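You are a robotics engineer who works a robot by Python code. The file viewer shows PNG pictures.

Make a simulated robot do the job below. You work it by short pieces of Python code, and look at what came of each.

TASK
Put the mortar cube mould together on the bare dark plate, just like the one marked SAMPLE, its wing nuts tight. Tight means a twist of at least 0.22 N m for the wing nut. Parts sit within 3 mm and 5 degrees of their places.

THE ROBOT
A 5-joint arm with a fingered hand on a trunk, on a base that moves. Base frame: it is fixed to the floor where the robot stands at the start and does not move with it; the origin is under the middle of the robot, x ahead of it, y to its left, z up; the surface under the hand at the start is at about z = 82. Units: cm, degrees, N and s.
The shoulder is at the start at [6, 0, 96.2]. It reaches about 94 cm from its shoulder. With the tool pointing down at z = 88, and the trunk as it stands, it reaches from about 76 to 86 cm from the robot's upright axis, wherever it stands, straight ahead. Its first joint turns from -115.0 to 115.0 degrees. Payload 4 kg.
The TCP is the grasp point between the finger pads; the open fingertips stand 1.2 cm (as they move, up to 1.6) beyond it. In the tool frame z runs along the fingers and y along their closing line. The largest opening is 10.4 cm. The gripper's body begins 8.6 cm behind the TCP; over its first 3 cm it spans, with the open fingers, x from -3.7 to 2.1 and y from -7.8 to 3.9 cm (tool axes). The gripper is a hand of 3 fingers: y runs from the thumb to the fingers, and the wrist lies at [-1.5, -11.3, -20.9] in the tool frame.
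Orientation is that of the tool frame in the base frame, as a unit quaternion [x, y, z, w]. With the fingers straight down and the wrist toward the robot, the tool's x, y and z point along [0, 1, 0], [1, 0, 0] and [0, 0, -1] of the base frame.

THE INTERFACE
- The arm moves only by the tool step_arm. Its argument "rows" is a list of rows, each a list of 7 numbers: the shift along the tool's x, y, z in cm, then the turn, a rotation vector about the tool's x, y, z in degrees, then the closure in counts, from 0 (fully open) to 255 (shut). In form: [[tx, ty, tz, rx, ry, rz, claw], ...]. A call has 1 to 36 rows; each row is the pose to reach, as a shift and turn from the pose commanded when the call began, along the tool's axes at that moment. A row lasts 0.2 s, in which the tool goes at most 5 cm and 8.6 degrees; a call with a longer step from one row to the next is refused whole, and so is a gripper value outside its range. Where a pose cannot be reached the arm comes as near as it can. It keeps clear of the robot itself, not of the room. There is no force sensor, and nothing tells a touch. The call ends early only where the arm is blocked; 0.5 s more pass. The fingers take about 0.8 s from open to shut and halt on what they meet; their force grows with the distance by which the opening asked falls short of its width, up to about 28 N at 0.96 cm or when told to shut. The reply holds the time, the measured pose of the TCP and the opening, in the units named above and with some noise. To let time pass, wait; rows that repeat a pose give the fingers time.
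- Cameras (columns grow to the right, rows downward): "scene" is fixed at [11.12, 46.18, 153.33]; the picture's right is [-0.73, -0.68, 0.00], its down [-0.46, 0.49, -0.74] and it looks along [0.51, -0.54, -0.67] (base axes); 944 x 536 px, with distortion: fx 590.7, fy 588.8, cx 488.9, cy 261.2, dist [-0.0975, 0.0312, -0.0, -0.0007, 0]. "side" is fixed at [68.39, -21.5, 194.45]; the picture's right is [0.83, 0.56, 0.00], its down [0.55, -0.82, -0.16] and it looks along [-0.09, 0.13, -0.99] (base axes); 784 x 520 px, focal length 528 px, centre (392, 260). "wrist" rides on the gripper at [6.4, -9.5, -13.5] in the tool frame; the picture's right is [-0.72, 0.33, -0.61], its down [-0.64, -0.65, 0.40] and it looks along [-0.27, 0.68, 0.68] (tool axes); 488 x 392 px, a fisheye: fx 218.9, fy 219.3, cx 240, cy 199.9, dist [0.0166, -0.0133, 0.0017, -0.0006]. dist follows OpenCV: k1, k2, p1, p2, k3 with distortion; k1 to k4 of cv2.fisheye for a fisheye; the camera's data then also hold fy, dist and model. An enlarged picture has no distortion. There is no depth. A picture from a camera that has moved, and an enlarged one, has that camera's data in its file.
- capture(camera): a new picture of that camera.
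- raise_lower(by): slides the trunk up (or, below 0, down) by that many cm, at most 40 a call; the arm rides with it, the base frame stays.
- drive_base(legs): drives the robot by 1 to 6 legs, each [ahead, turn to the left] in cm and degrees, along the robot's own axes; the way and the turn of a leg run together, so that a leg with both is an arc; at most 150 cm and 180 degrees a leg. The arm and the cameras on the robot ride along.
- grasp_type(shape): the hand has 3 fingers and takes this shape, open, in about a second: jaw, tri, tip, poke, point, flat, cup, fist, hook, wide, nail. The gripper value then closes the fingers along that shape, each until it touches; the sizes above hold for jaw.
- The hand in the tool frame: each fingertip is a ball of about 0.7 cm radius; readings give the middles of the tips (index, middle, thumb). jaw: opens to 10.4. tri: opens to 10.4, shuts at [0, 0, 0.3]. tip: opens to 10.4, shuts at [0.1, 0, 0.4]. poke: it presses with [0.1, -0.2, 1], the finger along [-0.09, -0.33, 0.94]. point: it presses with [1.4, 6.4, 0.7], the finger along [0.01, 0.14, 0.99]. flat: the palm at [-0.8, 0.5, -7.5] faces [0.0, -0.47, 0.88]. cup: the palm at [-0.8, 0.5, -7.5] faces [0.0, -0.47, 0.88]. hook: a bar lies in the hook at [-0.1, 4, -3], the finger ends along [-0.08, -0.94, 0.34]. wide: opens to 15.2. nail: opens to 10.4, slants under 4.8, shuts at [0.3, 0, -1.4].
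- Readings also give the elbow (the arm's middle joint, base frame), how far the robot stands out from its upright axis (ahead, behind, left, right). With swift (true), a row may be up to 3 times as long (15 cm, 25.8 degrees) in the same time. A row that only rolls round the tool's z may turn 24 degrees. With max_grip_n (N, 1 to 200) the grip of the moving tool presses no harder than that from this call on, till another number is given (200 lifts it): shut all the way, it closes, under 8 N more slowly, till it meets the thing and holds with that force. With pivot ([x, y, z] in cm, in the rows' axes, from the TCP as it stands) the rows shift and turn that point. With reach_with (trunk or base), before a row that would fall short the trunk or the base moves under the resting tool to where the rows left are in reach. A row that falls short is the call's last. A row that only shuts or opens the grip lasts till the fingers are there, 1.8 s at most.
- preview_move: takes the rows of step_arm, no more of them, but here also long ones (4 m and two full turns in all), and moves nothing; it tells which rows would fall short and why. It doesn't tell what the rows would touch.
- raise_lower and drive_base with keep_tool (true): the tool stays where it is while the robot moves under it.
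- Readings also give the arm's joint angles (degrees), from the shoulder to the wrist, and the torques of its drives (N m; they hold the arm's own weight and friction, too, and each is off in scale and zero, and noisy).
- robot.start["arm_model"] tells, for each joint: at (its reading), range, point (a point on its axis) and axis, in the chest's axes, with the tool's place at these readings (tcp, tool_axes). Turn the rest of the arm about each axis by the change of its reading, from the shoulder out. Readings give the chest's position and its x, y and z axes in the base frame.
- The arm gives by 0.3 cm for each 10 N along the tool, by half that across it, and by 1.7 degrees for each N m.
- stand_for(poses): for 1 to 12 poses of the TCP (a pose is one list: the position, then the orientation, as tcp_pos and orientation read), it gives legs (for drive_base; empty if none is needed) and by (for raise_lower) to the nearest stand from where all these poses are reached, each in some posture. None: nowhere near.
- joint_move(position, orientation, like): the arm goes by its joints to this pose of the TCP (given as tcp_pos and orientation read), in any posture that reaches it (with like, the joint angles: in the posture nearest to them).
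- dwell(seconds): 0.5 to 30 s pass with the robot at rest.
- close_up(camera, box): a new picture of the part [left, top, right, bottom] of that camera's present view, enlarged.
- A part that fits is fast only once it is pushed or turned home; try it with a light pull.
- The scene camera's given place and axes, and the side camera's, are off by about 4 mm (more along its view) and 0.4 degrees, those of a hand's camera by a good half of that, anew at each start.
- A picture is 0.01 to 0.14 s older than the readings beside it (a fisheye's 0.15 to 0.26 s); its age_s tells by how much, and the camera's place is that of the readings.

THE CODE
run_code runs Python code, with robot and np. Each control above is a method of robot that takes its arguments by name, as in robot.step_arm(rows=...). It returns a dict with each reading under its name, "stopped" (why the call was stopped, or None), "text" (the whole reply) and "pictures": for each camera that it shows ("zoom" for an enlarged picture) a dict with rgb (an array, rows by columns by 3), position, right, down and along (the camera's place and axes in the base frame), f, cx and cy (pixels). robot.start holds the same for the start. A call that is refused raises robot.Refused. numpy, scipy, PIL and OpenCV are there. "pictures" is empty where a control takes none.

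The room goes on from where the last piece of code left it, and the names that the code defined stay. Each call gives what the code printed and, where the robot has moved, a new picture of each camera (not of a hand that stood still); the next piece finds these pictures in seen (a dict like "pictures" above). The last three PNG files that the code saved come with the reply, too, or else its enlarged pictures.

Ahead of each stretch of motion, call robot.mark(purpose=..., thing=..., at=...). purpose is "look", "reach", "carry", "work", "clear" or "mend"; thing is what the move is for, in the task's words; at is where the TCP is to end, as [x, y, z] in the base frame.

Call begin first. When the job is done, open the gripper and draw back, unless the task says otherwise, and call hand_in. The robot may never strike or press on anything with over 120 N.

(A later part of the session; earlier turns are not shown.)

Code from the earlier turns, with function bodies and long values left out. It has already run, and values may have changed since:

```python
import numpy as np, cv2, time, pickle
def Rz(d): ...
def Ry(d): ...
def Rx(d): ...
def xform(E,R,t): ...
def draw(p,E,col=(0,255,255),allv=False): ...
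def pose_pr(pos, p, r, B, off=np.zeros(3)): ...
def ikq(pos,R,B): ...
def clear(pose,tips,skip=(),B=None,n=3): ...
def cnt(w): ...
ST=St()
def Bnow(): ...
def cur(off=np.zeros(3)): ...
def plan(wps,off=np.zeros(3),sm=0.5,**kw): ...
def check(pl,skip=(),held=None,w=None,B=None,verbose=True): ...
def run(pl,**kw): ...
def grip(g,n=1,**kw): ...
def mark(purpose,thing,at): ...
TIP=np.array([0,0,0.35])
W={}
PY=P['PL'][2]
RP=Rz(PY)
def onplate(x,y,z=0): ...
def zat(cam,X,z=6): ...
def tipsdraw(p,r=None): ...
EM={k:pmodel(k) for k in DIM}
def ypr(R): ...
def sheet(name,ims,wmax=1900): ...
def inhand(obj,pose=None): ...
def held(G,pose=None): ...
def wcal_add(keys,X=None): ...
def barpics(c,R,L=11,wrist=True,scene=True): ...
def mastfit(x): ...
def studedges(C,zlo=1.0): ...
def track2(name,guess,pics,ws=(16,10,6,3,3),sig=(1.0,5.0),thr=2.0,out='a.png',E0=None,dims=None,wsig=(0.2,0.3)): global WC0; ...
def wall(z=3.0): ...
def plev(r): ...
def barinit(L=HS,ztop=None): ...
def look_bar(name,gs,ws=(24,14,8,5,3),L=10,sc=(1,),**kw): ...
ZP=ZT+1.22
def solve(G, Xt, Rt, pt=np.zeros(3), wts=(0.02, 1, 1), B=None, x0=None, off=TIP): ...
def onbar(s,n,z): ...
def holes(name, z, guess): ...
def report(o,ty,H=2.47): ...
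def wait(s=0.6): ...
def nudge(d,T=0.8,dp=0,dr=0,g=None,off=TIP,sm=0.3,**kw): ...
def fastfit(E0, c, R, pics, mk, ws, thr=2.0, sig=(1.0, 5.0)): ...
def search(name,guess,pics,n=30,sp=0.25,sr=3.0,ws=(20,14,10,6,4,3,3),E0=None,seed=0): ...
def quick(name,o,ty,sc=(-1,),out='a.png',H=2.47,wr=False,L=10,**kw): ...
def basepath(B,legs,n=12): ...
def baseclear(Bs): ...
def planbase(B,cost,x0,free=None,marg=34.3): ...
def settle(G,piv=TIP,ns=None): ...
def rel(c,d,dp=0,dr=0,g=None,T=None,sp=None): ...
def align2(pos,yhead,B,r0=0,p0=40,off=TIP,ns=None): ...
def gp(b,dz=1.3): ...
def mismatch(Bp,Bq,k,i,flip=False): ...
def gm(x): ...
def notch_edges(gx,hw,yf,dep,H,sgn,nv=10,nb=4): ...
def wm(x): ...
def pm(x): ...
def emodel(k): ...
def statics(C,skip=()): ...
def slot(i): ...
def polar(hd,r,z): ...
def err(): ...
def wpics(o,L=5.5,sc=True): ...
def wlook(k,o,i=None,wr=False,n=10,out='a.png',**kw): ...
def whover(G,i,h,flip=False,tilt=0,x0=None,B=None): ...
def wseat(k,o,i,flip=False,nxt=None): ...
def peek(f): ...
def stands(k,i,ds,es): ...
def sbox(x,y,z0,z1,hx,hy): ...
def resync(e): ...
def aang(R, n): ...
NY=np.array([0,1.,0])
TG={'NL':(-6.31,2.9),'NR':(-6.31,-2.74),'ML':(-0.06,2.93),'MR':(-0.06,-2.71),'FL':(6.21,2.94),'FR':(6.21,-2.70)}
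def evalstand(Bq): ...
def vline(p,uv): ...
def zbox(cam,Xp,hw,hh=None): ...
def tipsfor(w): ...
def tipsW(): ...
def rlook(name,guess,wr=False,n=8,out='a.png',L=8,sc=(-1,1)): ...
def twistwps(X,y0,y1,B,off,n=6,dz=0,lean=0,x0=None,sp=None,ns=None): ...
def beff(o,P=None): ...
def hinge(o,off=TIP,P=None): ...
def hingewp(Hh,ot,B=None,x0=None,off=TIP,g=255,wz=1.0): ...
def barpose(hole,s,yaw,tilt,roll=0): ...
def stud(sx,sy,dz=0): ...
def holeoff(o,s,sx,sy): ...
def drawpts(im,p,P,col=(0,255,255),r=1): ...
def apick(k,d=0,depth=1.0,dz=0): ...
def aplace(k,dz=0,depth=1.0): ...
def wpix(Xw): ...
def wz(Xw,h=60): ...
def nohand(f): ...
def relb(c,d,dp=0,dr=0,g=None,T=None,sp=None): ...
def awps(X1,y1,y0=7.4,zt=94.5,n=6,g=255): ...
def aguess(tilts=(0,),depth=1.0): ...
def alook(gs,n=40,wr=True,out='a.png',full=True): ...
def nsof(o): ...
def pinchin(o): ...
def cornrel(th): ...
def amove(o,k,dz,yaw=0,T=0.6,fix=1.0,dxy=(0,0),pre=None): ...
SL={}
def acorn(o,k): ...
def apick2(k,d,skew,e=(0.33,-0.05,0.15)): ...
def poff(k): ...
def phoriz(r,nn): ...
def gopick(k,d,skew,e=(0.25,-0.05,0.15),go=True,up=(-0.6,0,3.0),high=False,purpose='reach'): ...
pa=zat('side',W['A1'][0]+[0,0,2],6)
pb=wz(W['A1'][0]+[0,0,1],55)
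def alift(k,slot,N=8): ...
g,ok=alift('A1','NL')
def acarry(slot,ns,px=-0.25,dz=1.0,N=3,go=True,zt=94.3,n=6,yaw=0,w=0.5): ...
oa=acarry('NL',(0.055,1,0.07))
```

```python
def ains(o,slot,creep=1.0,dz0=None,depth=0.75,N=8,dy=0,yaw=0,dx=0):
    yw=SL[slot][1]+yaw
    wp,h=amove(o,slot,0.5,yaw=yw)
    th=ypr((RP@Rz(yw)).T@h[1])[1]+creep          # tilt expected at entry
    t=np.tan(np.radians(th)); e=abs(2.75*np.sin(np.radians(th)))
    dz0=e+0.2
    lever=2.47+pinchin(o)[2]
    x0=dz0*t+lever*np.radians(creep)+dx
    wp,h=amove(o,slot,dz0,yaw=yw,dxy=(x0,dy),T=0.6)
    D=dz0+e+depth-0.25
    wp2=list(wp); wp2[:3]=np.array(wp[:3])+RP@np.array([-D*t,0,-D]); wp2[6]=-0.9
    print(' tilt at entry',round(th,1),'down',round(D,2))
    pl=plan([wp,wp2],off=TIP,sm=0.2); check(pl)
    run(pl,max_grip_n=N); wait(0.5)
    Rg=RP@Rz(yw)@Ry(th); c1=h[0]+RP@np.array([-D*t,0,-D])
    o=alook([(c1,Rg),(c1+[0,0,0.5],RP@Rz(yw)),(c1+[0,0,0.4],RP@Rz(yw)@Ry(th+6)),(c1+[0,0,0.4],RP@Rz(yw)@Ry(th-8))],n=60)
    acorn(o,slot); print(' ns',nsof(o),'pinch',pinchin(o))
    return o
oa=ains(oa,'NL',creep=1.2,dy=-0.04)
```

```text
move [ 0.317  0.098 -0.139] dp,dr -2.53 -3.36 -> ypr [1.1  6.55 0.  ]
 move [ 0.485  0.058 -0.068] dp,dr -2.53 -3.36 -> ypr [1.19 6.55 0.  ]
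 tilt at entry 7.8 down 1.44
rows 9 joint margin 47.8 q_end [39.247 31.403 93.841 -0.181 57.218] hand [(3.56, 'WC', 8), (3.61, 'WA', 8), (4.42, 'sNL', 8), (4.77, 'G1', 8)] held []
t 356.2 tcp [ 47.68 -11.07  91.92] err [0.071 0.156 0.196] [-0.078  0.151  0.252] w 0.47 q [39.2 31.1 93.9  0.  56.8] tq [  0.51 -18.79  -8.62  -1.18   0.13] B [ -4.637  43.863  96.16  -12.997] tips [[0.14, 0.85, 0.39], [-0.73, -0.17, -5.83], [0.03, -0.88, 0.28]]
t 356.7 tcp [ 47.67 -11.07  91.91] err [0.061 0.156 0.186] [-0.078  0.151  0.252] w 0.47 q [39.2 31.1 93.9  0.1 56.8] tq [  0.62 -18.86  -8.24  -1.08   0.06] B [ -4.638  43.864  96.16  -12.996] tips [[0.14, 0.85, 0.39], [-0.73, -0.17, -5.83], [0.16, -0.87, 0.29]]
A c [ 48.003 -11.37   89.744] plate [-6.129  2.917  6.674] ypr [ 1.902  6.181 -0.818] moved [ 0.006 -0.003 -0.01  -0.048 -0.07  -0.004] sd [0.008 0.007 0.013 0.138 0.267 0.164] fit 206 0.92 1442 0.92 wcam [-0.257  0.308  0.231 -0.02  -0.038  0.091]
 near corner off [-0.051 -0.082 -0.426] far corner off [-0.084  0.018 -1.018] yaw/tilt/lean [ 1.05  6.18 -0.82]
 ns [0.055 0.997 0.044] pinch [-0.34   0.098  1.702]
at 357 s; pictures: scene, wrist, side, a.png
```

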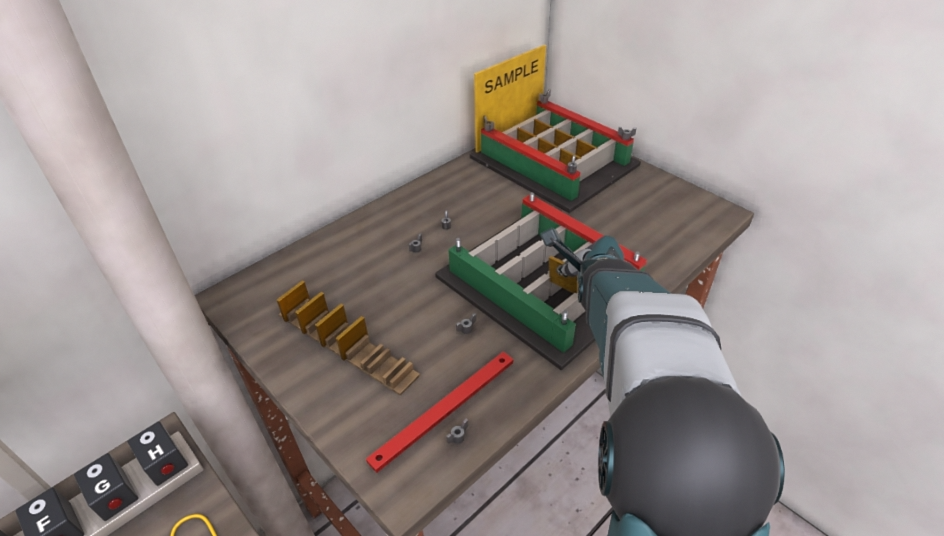

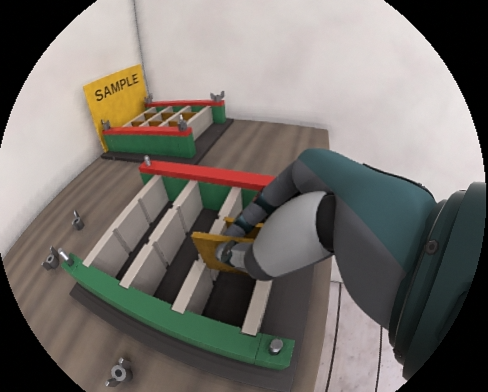

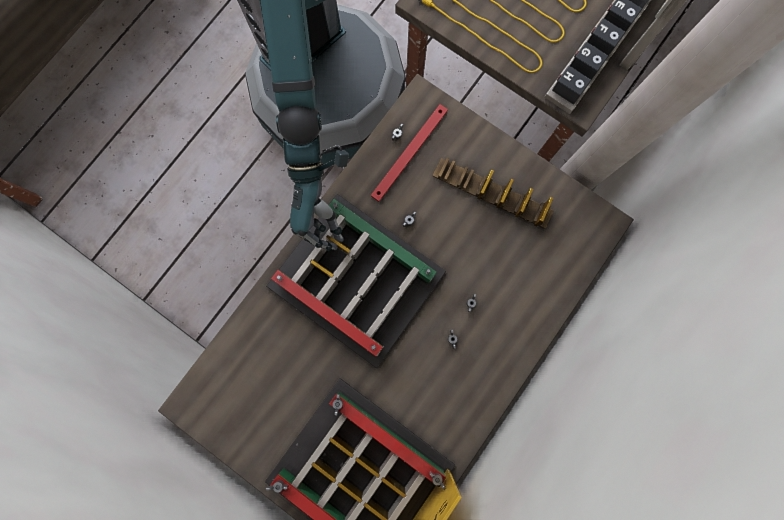

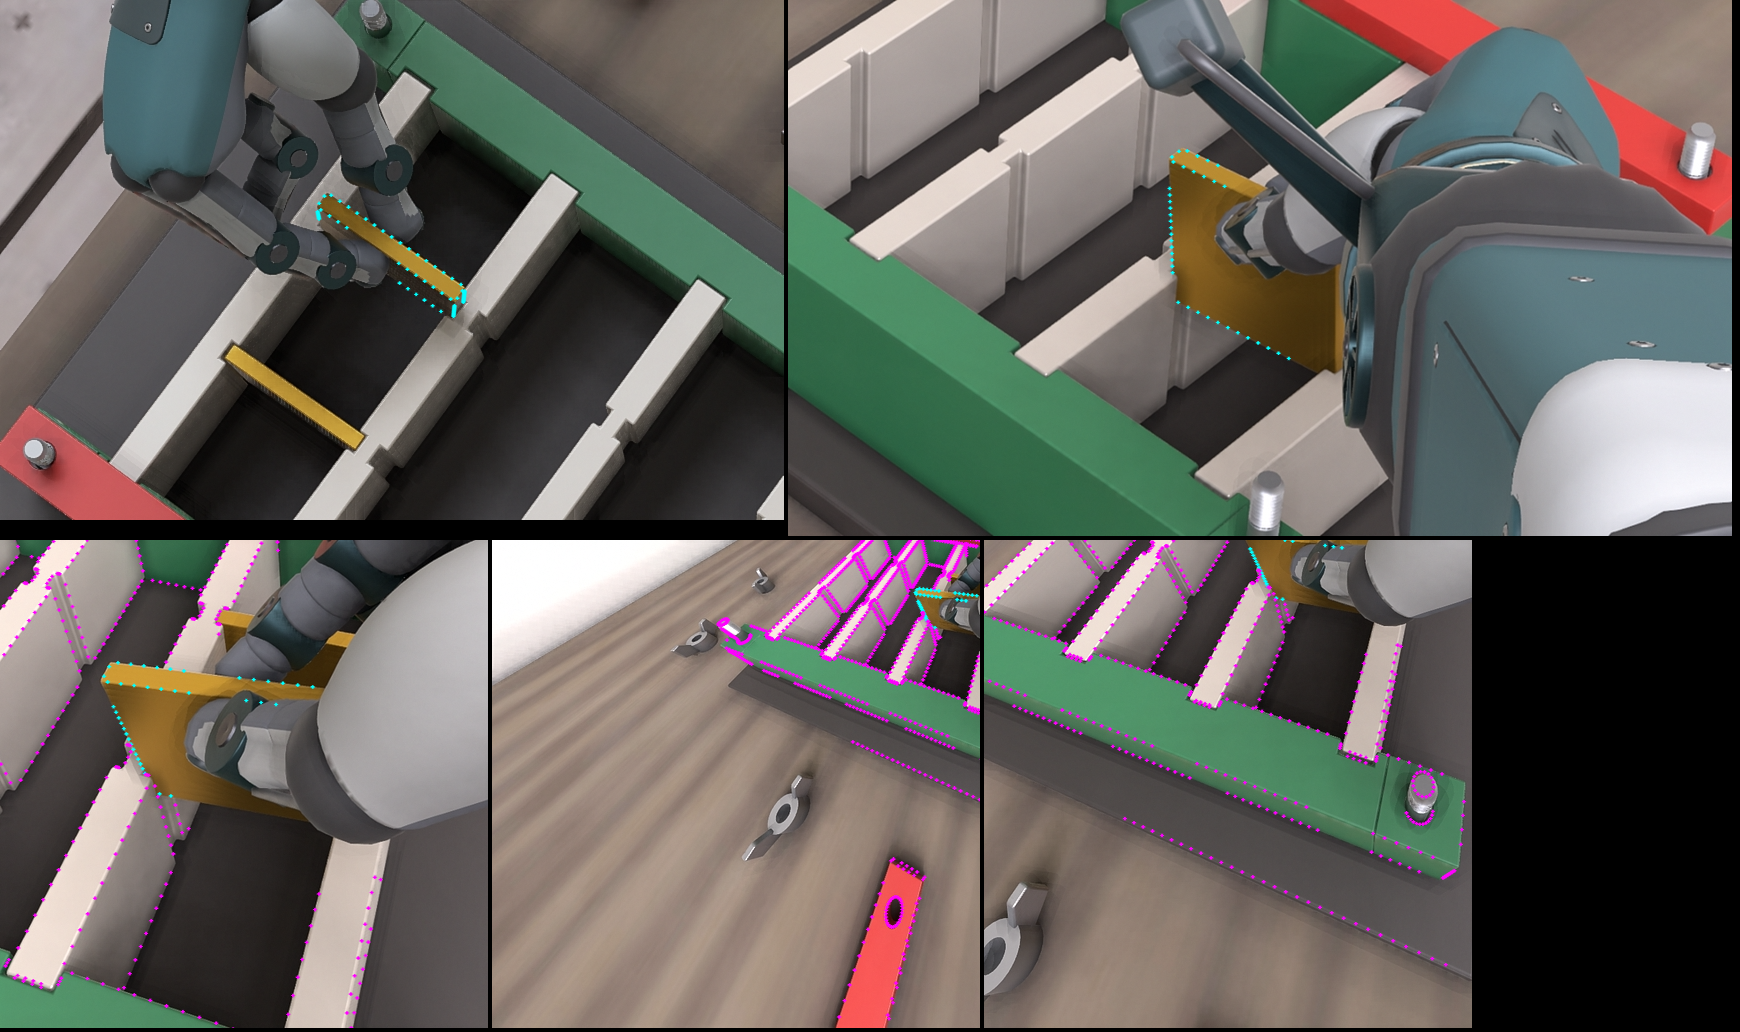

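```python
def aseat(o,slot,marg=0.3,dr=0,dp=0):
    c=cur(TIP); pv=pinchin(o); m,yw,_=SL[slot]; R=RP@Rz(yw)
    Xs=onplate(m[0],m[1],2.47)+R@pv
    d=RP.T@(Xs-np.array(c[:3])); up=0.0
    while True:
        P=pose_pr(Xs+[0,0,up],c[3]+dp,c[4]+dr,Bnow(),TIP)
        if min(clear(P,tipsfor(0.4))[0][0],clear(P,tipsfor(1.8))[0][0])>=marg or up>2.5: break
        up+=0.05
    print(' seat move',np.round(d,2),'release height',round(up,2),clear(P,tipsfor(1.8)))
    D=d[2]+up
    pl=plan([rel(c,(d[0]*0.7,d[1]*0.7,-0.45),T=0.4),rel(c,(d[0],d[1],-1.1),dp*0.3,dr*0.3,T=0.4),rel(c,(d[0],d[1],D),dp,dr,T=1.1)],off=TIP,sm=0.3)
    run(pl,max_grip_n=4)
    mark('clear','amber divider',list(Xs+[0,0,5]))
    grip(cnt(1.9))
    T=onplate(m[0],m[1],2.47)
    o=alook([(T,R),(T+[0,0,0.4],R),(T+[0,0,up],R)],full=True); acorn(o,slot)
    print(' top edge z above walls',(o[0]+o[1]@np.array([0,0,2.47]))[2]-ZP-4.94)
    W['a'+slot]=(T,R,np.array([2.75,0.295,2.47]))
    return o
oa=aseat(oa,'NL')
```

```text
seat move [-0.38 -0.04 -4.23] release height 0.2 [(0.33, 'WA'), (1.36, 'sNL'), (1.43, 'G1')]
t 359.2 tcp [ 47.23 -11.23  88.05] err [0.003 0.015 0.354] [-0.089  0.406  0.25 ] w 0.19 q [39.5 34.4 95.8 -5.  56.7] tq [  0.35 -19.78  -8.14  -1.3    0.11] B [ -4.638  43.864  96.16  -12.996] tips [[0.08, 0.87, 0.4], [-0.76, -0.31, -5.6], [0.1, -0.8, 0.34]]
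t 360.5 tcp [ 47.24 -11.23  88.04] err [0.013 0.015 0.344] [-0.089  0.406  0.25 ] w 1.8 q [39.5 34.4 95.7 -5.1 56.7] tq [  0.33 -18.69  -7.49  -0.97   0.05] B [ -4.638  43.864  96.16  -12.996] tips [[0.02, 1.65, 0.46], [-0.83, -0.38, -4.72], [-0.02, -1.8, 0.33]]
A c [ 47.686 -11.409  85.517] plate [-6.444  2.865  2.447] ypr [ 1.11   0.11  -0.013] moved [ 0.023 -0.008  0.083  0.015  0.153 -0.05 ] sd [0.013 0.007 0.012 0.127 0.365 0.224] fit 129 0.97 1053 0.91 wcam [-0.157  0.349  0.274  0.023 -0.102  0.036]
 near corner off [-0.123 -0.052 -4.958] far corner off [-0.123 -0.028 -4.969] yaw/tilt/lean [ 0.25  0.11 -0.01]
 top edge z above walls -0.023376421953630988
at 361 s; pictures: scene, wrist, side, a.png
```

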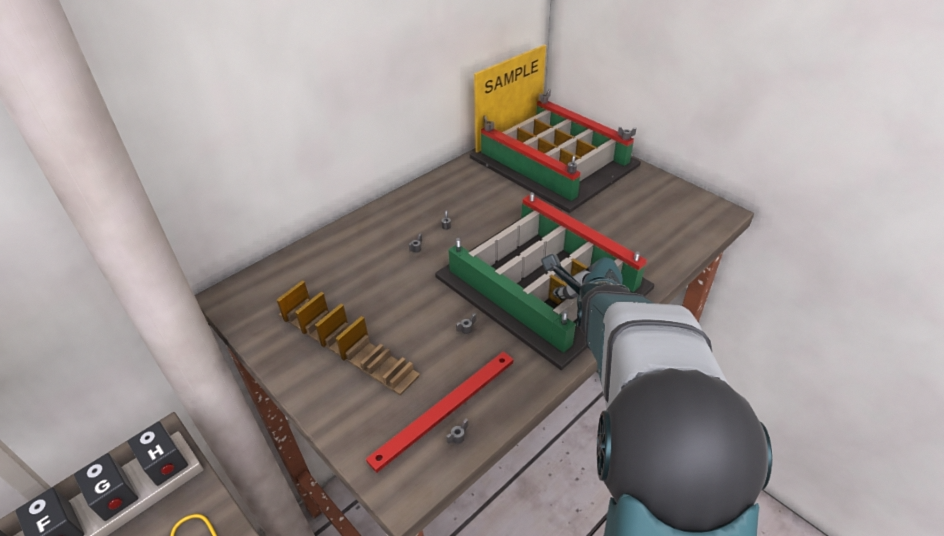

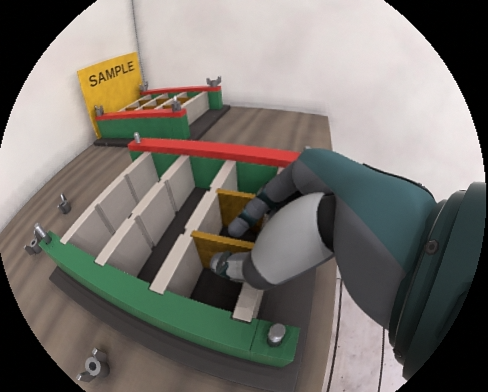

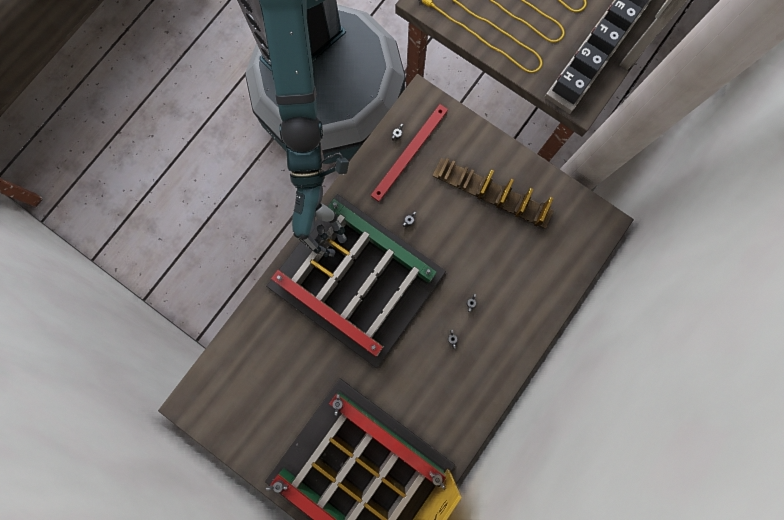

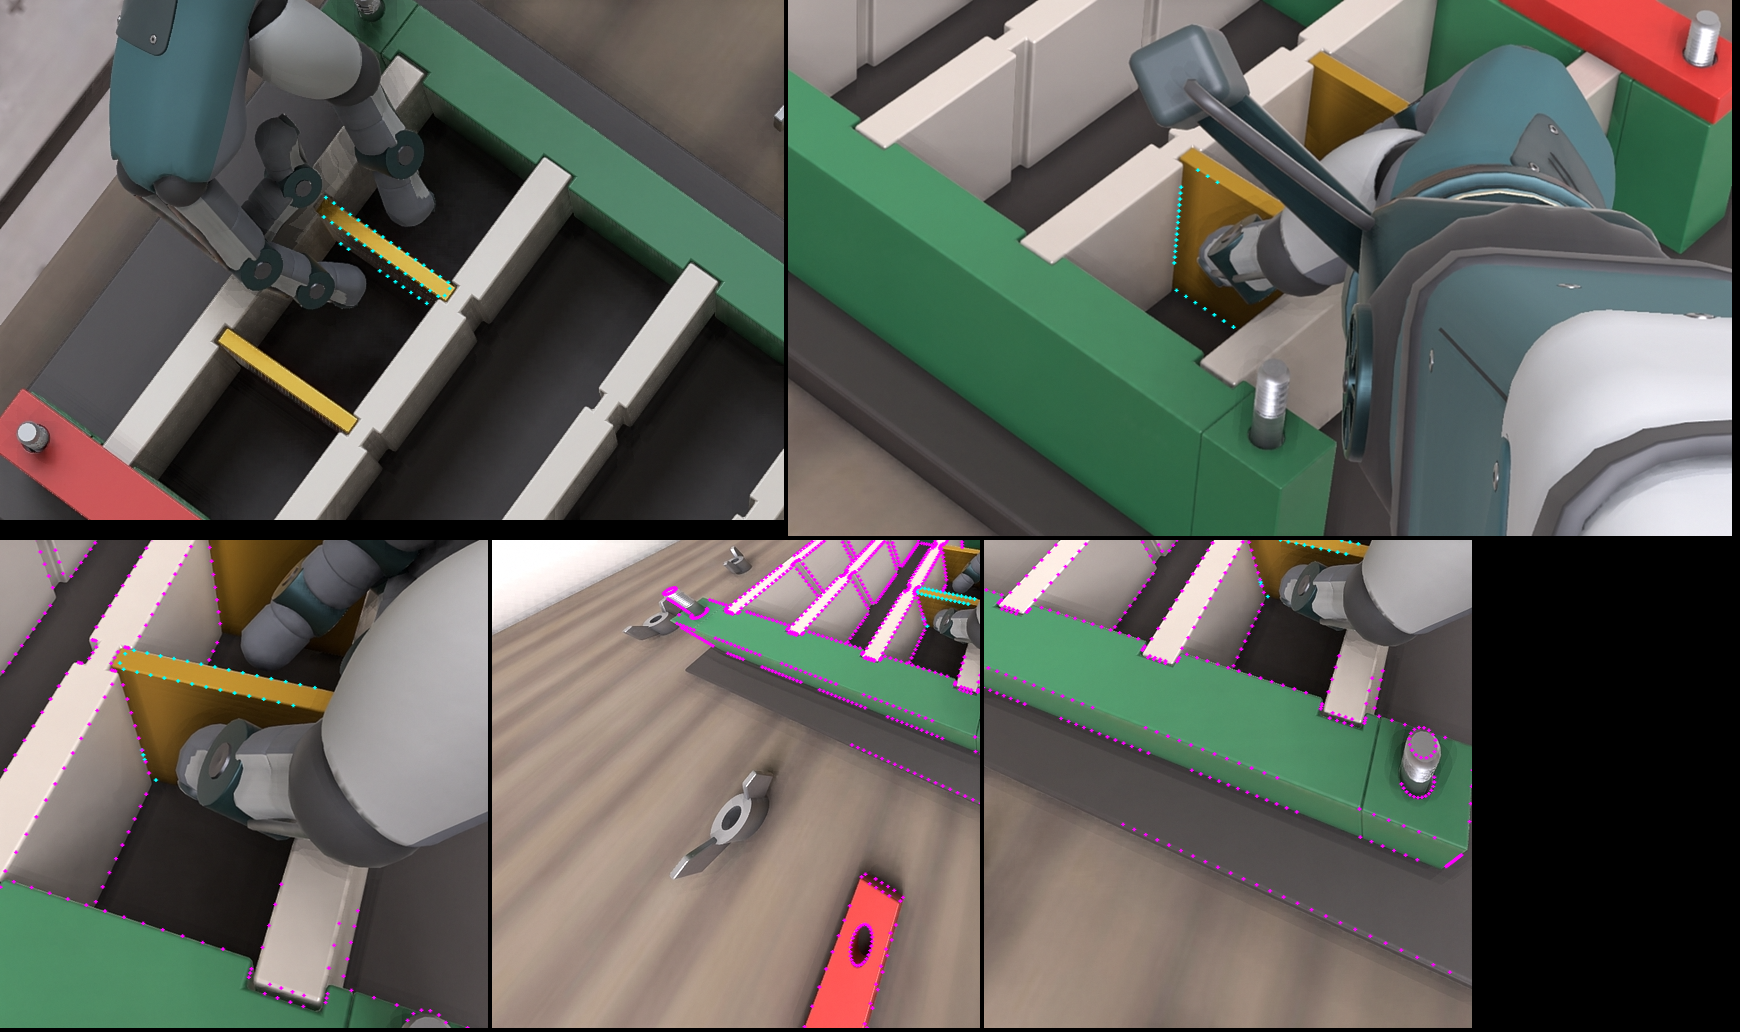

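```python
pl=gopick('A2',-0.55,1.0,e=(0.2,-0.05,-0.05))
v=poff('A2')
if abs(v[0]+0.5)<0.15 and abs(v[1])<0.3:
    g,ok=alift('A2','ML'); print(ok)
```

```text
rows 23 joint margin 46.4 q_end [  7.572  37.644  82.272  16.631 -37.329] hand [(0.32, 'A3', 22), (0.51, 'aNL', 0), (0.59, 'A2', 22), (0.6, 'WA', 0), (1.43, 'sNL', 0)] held []
t 365.5 tcp [66.02 17.35 86.73] err [-0.186  0.245  0.066] [0.046 0.537 0.118] w 1.93 q [  7.5  37.3  82.6  17.1 -37.5] tq [  0.45 -19.24  -8.06  -0.83   0.11] B [ -4.638  43.864  96.16  -12.996] tips [[-0.01, 1.82, 0.42], [-0.94, -0.43, -4.67], [-0.04, -1.91, 0.29]]
 pinch (reading) in divider frame [-0.377  0.019  1.481]
 pinch (reading) in divider frame [-0.377  0.019  1.481]
t 367.0 tcp [66.04 17.34 86.71] err [-0.166  0.235  0.046] [0.13  0.464 0.136] w 0.03 q [  7.5  37.4  82.5  17.1 -37.5] tq [  0.26 -20.52  -8.01  -0.73   0.1 ] B [ -4.638  43.865  96.16  -12.996] tips [[0.23, 0.71, 0.54], [-0.87, -0.35, -5.23], [0.02, -0.84, 0.29]]
t 369.0 tcp [66.04 17.28 89.54] err [-0.166  0.175 -0.024] [0.058 0.379 0.152] w 0.02 q [  7.5  35.4  80.9  20.7 -37.5] tq [  0.14 -20.52  -8.92  -0.85   0.11] B [ -4.638  43.865  96.16  -12.996] tips [[0.23, 0.71, 0.54], [-0.96, -0.27, -5.76], [0.02, -0.84, 0.29]]
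[-0.043 -0.262  2.999] [99.055  1.735  4.997] ns [0.044 0.996 0.075] pinch [-0.418 -0.146  1.315]
True
at 369 s; pictures: scene, wrist, side, a.png
```

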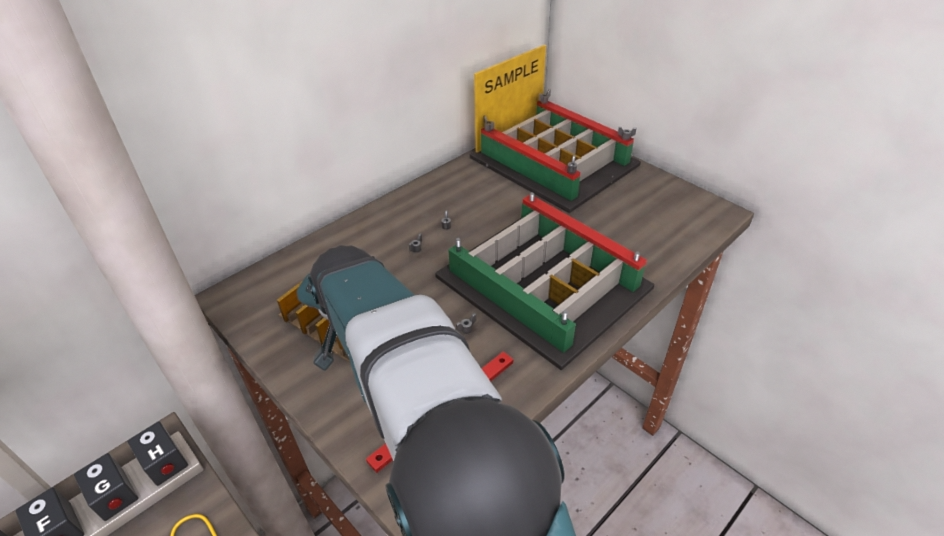

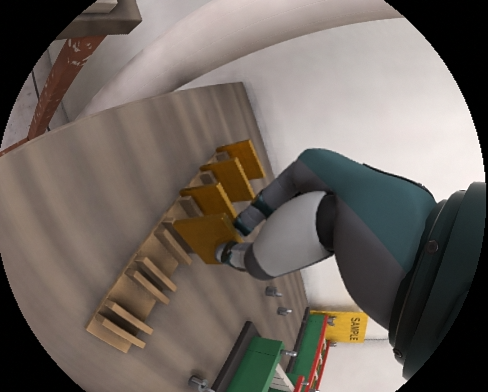

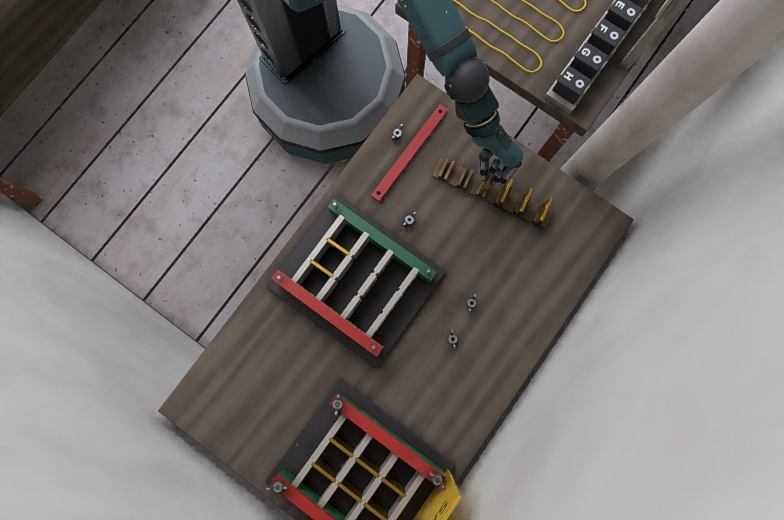

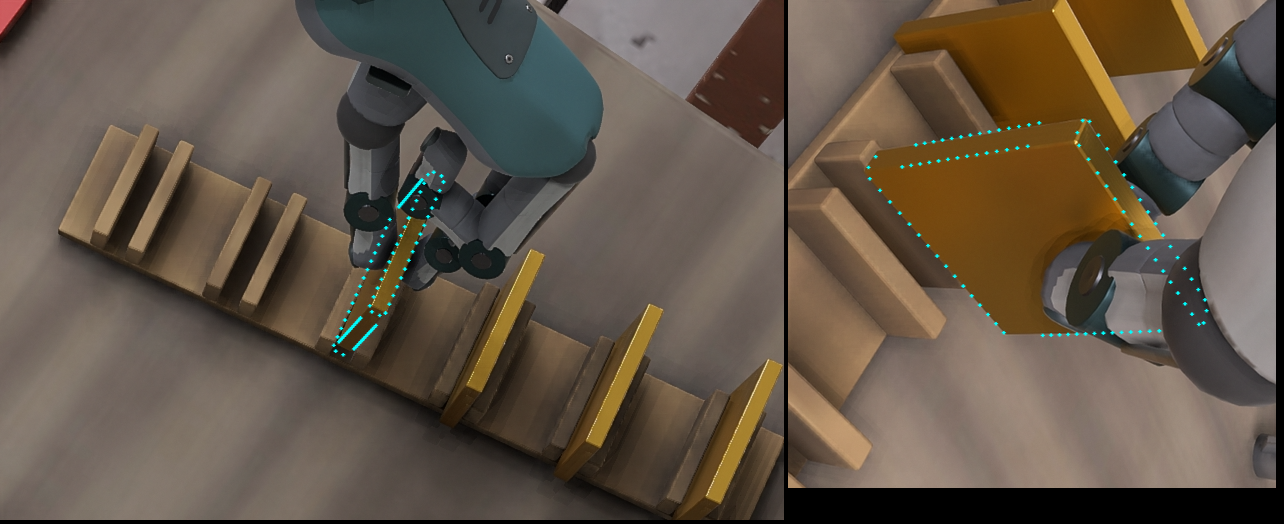

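```python
oa=acarry('ML',(0.05,1,0.07),px=-0.2,dz=1.1,N=3)
```

```text
rows 23 joint margin 50.0 q_end [ 35.81   36.295  90.96  -12.72   70.46 ] hand [(3.33, 'A3', 0), (4.83, 'rack', 0), (4.89, 'WC', 22), (5.04, 'WD', 22), (5.2, 'aNL', 22)] held []
 p,r [[39.1, -17.0], [38.5, 3.3], [41.3, 23.7], [48.1, 44.0], [60.5, 64.4], [65.5, 70.5]] final lean 59.02426647716384
t 374.1 tcp [ 53.49 -11.34  93.55] err [-0.067  0.147  0.29 ] [-0.597  0.567  0.38 ] w 0.16 q [ 35.8  35.9  91.1 -12.5  69.6] tq [  0.57 -21.    -8.34  -1.31   0.07] B [ -4.638  43.865  96.16  -12.996] tips [[0.0, 0.74, 0.47], [-0.84, -0.3, -5.43], [0.01, -1.02, 0.27]]
t 374.6 tcp [ 53.48 -11.36  93.55] err [-0.077  0.127  0.29 ] [-0.597  0.567  0.38 ] w 0.16 q [ 35.8  35.9  91.1 -12.4  69.6] tq [  0.38 -20.74  -8.59  -1.35   0.1 ] B [ -4.638  43.865  96.16  -12.996] tips [[0.0, 0.74, 0.47], [-0.84, -0.3, -5.43], [0.01, -1.02, 0.27]]
A c [ 54.362 -11.496  91.71 ] plate [0.231 3.052 8.64 ] ypr [  2.222 -12.766  -0.225] moved [ 0.044 -0.011 -0.03  -0.197 -0.327  0.233] sd [0.011 0.009 0.015 0.169 0.305 0.209] fit 200 0.98 1224 0.92 wcam [-0.167  0.32   0.238  0.087  0.016  0.158]
 near corner off [0.922 0.015 0.684] far corner off [0.781 0.259 1.899] yaw/tilt/lean [  2.6  -12.77  -0.23]
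 ns [0.076 0.991 0.106] pinch [-0.193 -0.036  1.448]
at 375 s; pictures: scene, wrist, side, a.png
```

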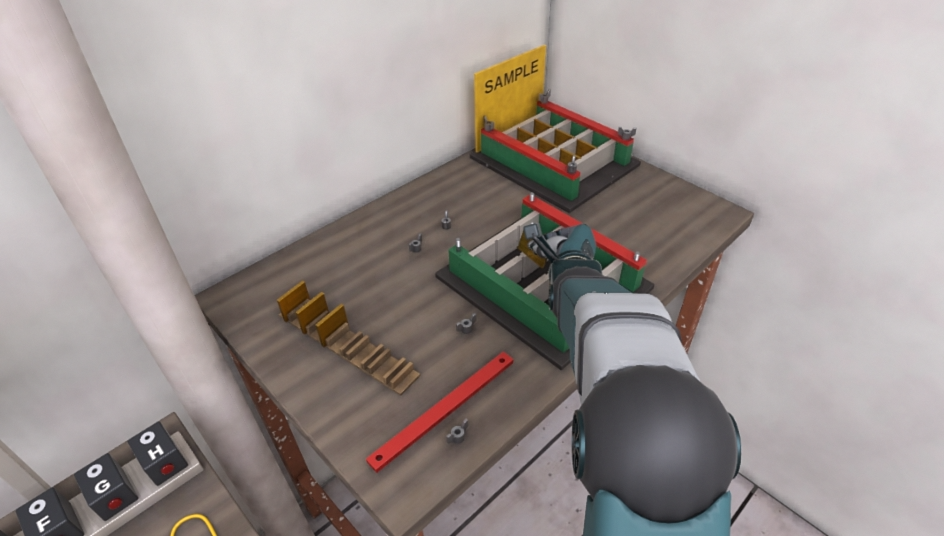

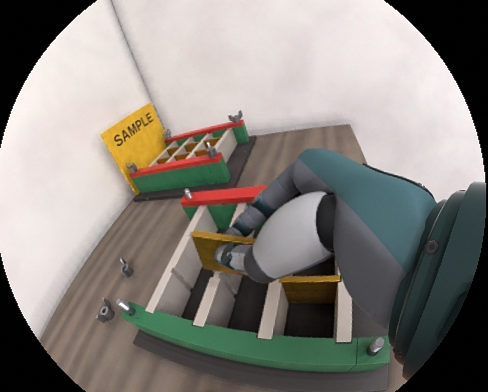

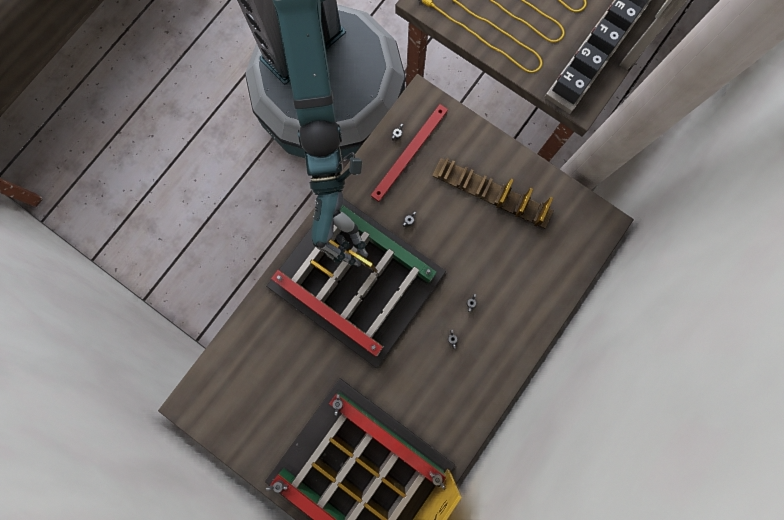

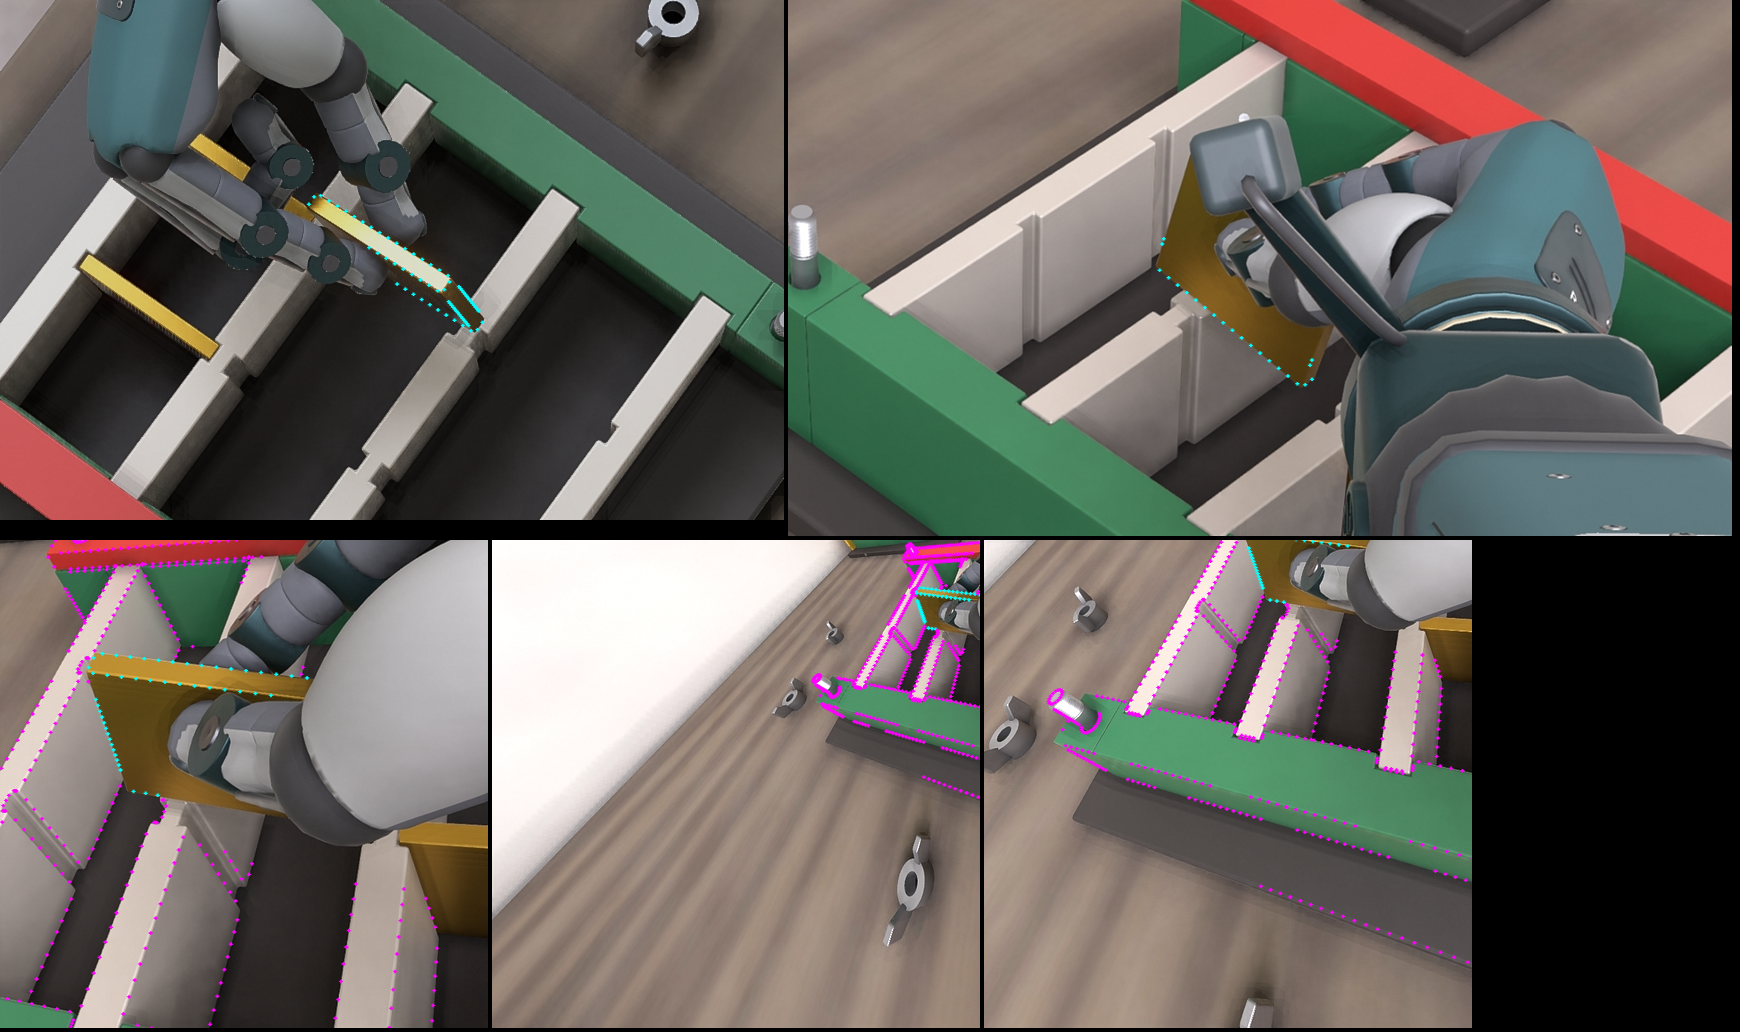

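```python
from scipy.optimize import least_squares
def alignn(X,nt,ns,p0,r0,B=None):
    B=Bnow() if B is None else B
    f=lambda x:(pose_pr(X,x[0],x[1],B,TIP)[1]@ns-nt)*57.3
    s=least_squares(f,[p0,r0],bounds=([10,-170],[89.9,170])); P=pose_pr(X,*s.x,B,TIP)
    return s.x,P,np.linalg.norm(s.fun)
c=cur(TIP); ns=nsof(oa)
for slot in ('MR','ML','FR','FL'):
    m,yw,_=SL[slot]; X=onplate(m[0]-0.2,m[1],9.3)
    for lam in (0,3,6,9):
        nt=RP@Rz(yw)@Rx(lam)@np.array([0,-1.,0])
        x,P,res=alignn(X,nt,ns,60,65)
        a=np.degrees(np.arctan2((RP.T@P[1][:,2])[0],-(RP.T@P[1][:,2])[2]))
        print(slot,lam,np.round(x,1),'a',round(a,1),'res',round(res,2),np.round(ikq(P[0],P[1],Bnow()),0))
P=ST.cmd; print(np.degrees(np.arctan2((RP.T@P[1][:,2])[0],-(RP.T@P[1][:,2])[2])))
```

```text
MR 0 [64.7 69.8] a 57.8 res 0.0 [39. 43. 80. -7. 70.]
MR 3 [60.6 69.7] a 54.8 res 0.0 [39. 43. 77. -0. 70.]
MR 6 [56.2 69.2] a 51.5 res 0.0 [39. 44. 73.  7. 69.]
MR 9 [51.7 68.4] a 48.0 res 0.0 [39. 45. 68. 15. 68.]
ML 0 [71.  77.3] a 67.2 res 0.0 [ 36.  38.  94. -23.  77.]
ML 3 [66.6 77. ] a 63.7 res 0.0 [ 36.  37.  92. -16.  77.]
ML 6 [61.9 76.4] a 59.8 res 0.0 [36. 37. 90. -8. 76.]
ML 9 [56.8 75.3] a 55.6 res 0.0 [36. 37. 86.  0. 75.]
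FR 0 [69.9 76.1] a 65.7 res 0.0 [ 35.  51.  69. -10.  76.]
FR 3 [65.6 75.9] a 62.3 res 0.0 [35. 51. 66. -3. 76.]
FR 6 [60.9 75.2] a 58.5 res 0.0 [35. 51. 63.  5. 75.]
FR 9 [55.9 74.2] a 54.3 res 0.0 [35. 53. 57. 14. 74.]
FL 0 [81.4 87.9] a 81.8 res 0.0 [ 32.  48.  85. -34.  88.]
FL 3 [76.4 87.3] a 77.5 res 0.0 [ 32.  46.  84. -27.  87.]
FL 6 [70.5 85.7] a 72.0 res 0.0 [ 32.  45.  82. -18.  86.]
FL 9 [64.1 83.6] a 65.8 res 0.0 [32. 44. 79. -7. 84.]
58.92609893885158
at 375 s; pictures: none, as the robot has not moved
```

```python
def amove(o,k,dz,yaw=0,T=0.6,dxy=(0,0),lam=0,fix=1.0):
    c=cur(TIP); ns=nsof(o)
    nt=RP@Rz(yaw)@Rx(lam)@np.array([0,-1.,0])
    G=inhand(o,ST.cmd); X=np.array(c[:3])
    Tg=onplate(TG[k][0]+dxy[0],TG[k][1]+dxy[1],4.94+dz)
    for j in range(2):
        (p_,r_),P,res=alignn(X,nt,ns,c[3],c[4])
        p_=c[3]+fix*(p_-c[3]); r_=c[4]+fix*(r_-c[4])
        for i in range(3):
            P=pose_pr(X,p_,r_,Bnow(),TIP); h=held(G,P)
            X=X+Tg-(h[0]+h[1]@np.array([0,0,-2.47]))
    print(' move',np.round(RP.T@(X-np.array(c[:3])),3),'dp,dr',round(p_-c[3],2),round(r_-c[4],2),'-> ypr',np.round(ypr(RP.T@h[1]),2))
    return [*X,p_,r_,255,-T],h
wp,h=amove(oa,'ML',0.95,yaw=SL['ML'][1],lam=5,dxy=(0.55,0),T=0.8)
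pl=plan([wp],off=TIP); check(pl)
run(pl); wait(1.5)
gs=[(h[0]+RP@np.array([-0.025*k_,0,0]),RP@Ry(-14+k_)@Rx(l)) for k_ in (4,8,12) for l in (0,5)]
oa=alook(gs,n=60); acorn(oa,'ML'); print(' ns',nsof(oa),'pinch',pinchin(oa))
```

```text
move [-0.379 -0.427 -0.38 ] dp,dr -3.11 4.83 -> ypr [ -1.55 -13.83   5.15]
rows 7 joint margin 54.3 q_end [36.221 36.497 89.702 -8.559 75.294] hand [(4.4, 'WC', 6), (4.65, 'aNR', 6), (4.73, 'aNL', 6), (4.95, 'WD', 5), (5.38, 'sNL', 0)] held []
t 376.4 tcp [ 53.25 -11.95  93.18] err [ 0.092 -0.049  0.303] [-0.338  0.45   0.373] w 0.16 q [36.2 36.3 89.5 -8.1 74.8] tq [  0.55 -20.33  -8.77  -1.26   0.09] B [ -4.638  43.865  96.16  -12.996] tips [[0.0, 0.74, 0.47], [-0.84, -0.3, -5.43], [0.01, -1.02, 0.27]]
t 377.9 tcp [ 53.26 -11.97  93.23] err [ 0.102 -0.069  0.353] [-0.183  0.438  0.331] w 0.16 q [36.2 36.3 89.5 -8.  74.8] tq [  0.39 -20.55  -8.69  -1.31   0.06] B [ -4.638  43.865  96.16  -12.996] tips [[0.0, 0.74, 0.47], [-0.84, -0.3, -5.43], [0.01, -1.02, 0.27]]
A c [ 54.076 -11.919  91.341] plate [-0.038  2.618  8.271] ypr [ -1.426 -13.276   4.471] moved [-0.021  0.014  0.026  0.373  0.268 -0.085] sd [0.011 0.011 0.02  0.234 0.311 0.185] fit 201 0.98 1169 0.89 wcam [-0.258  0.437  0.378  0.099  0.11   0.069]
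 near corner off [ 0.683 -0.083  0.303] far corner off [ 0.535 -0.181  1.566] yaw/tilt/lean [ -1.05 -13.28   4.47]
 ns [0.085 0.991 0.099] pinch [-0.287  0.056  1.464]
at 378 s; pictures: scene, wrist, side, a.png
```

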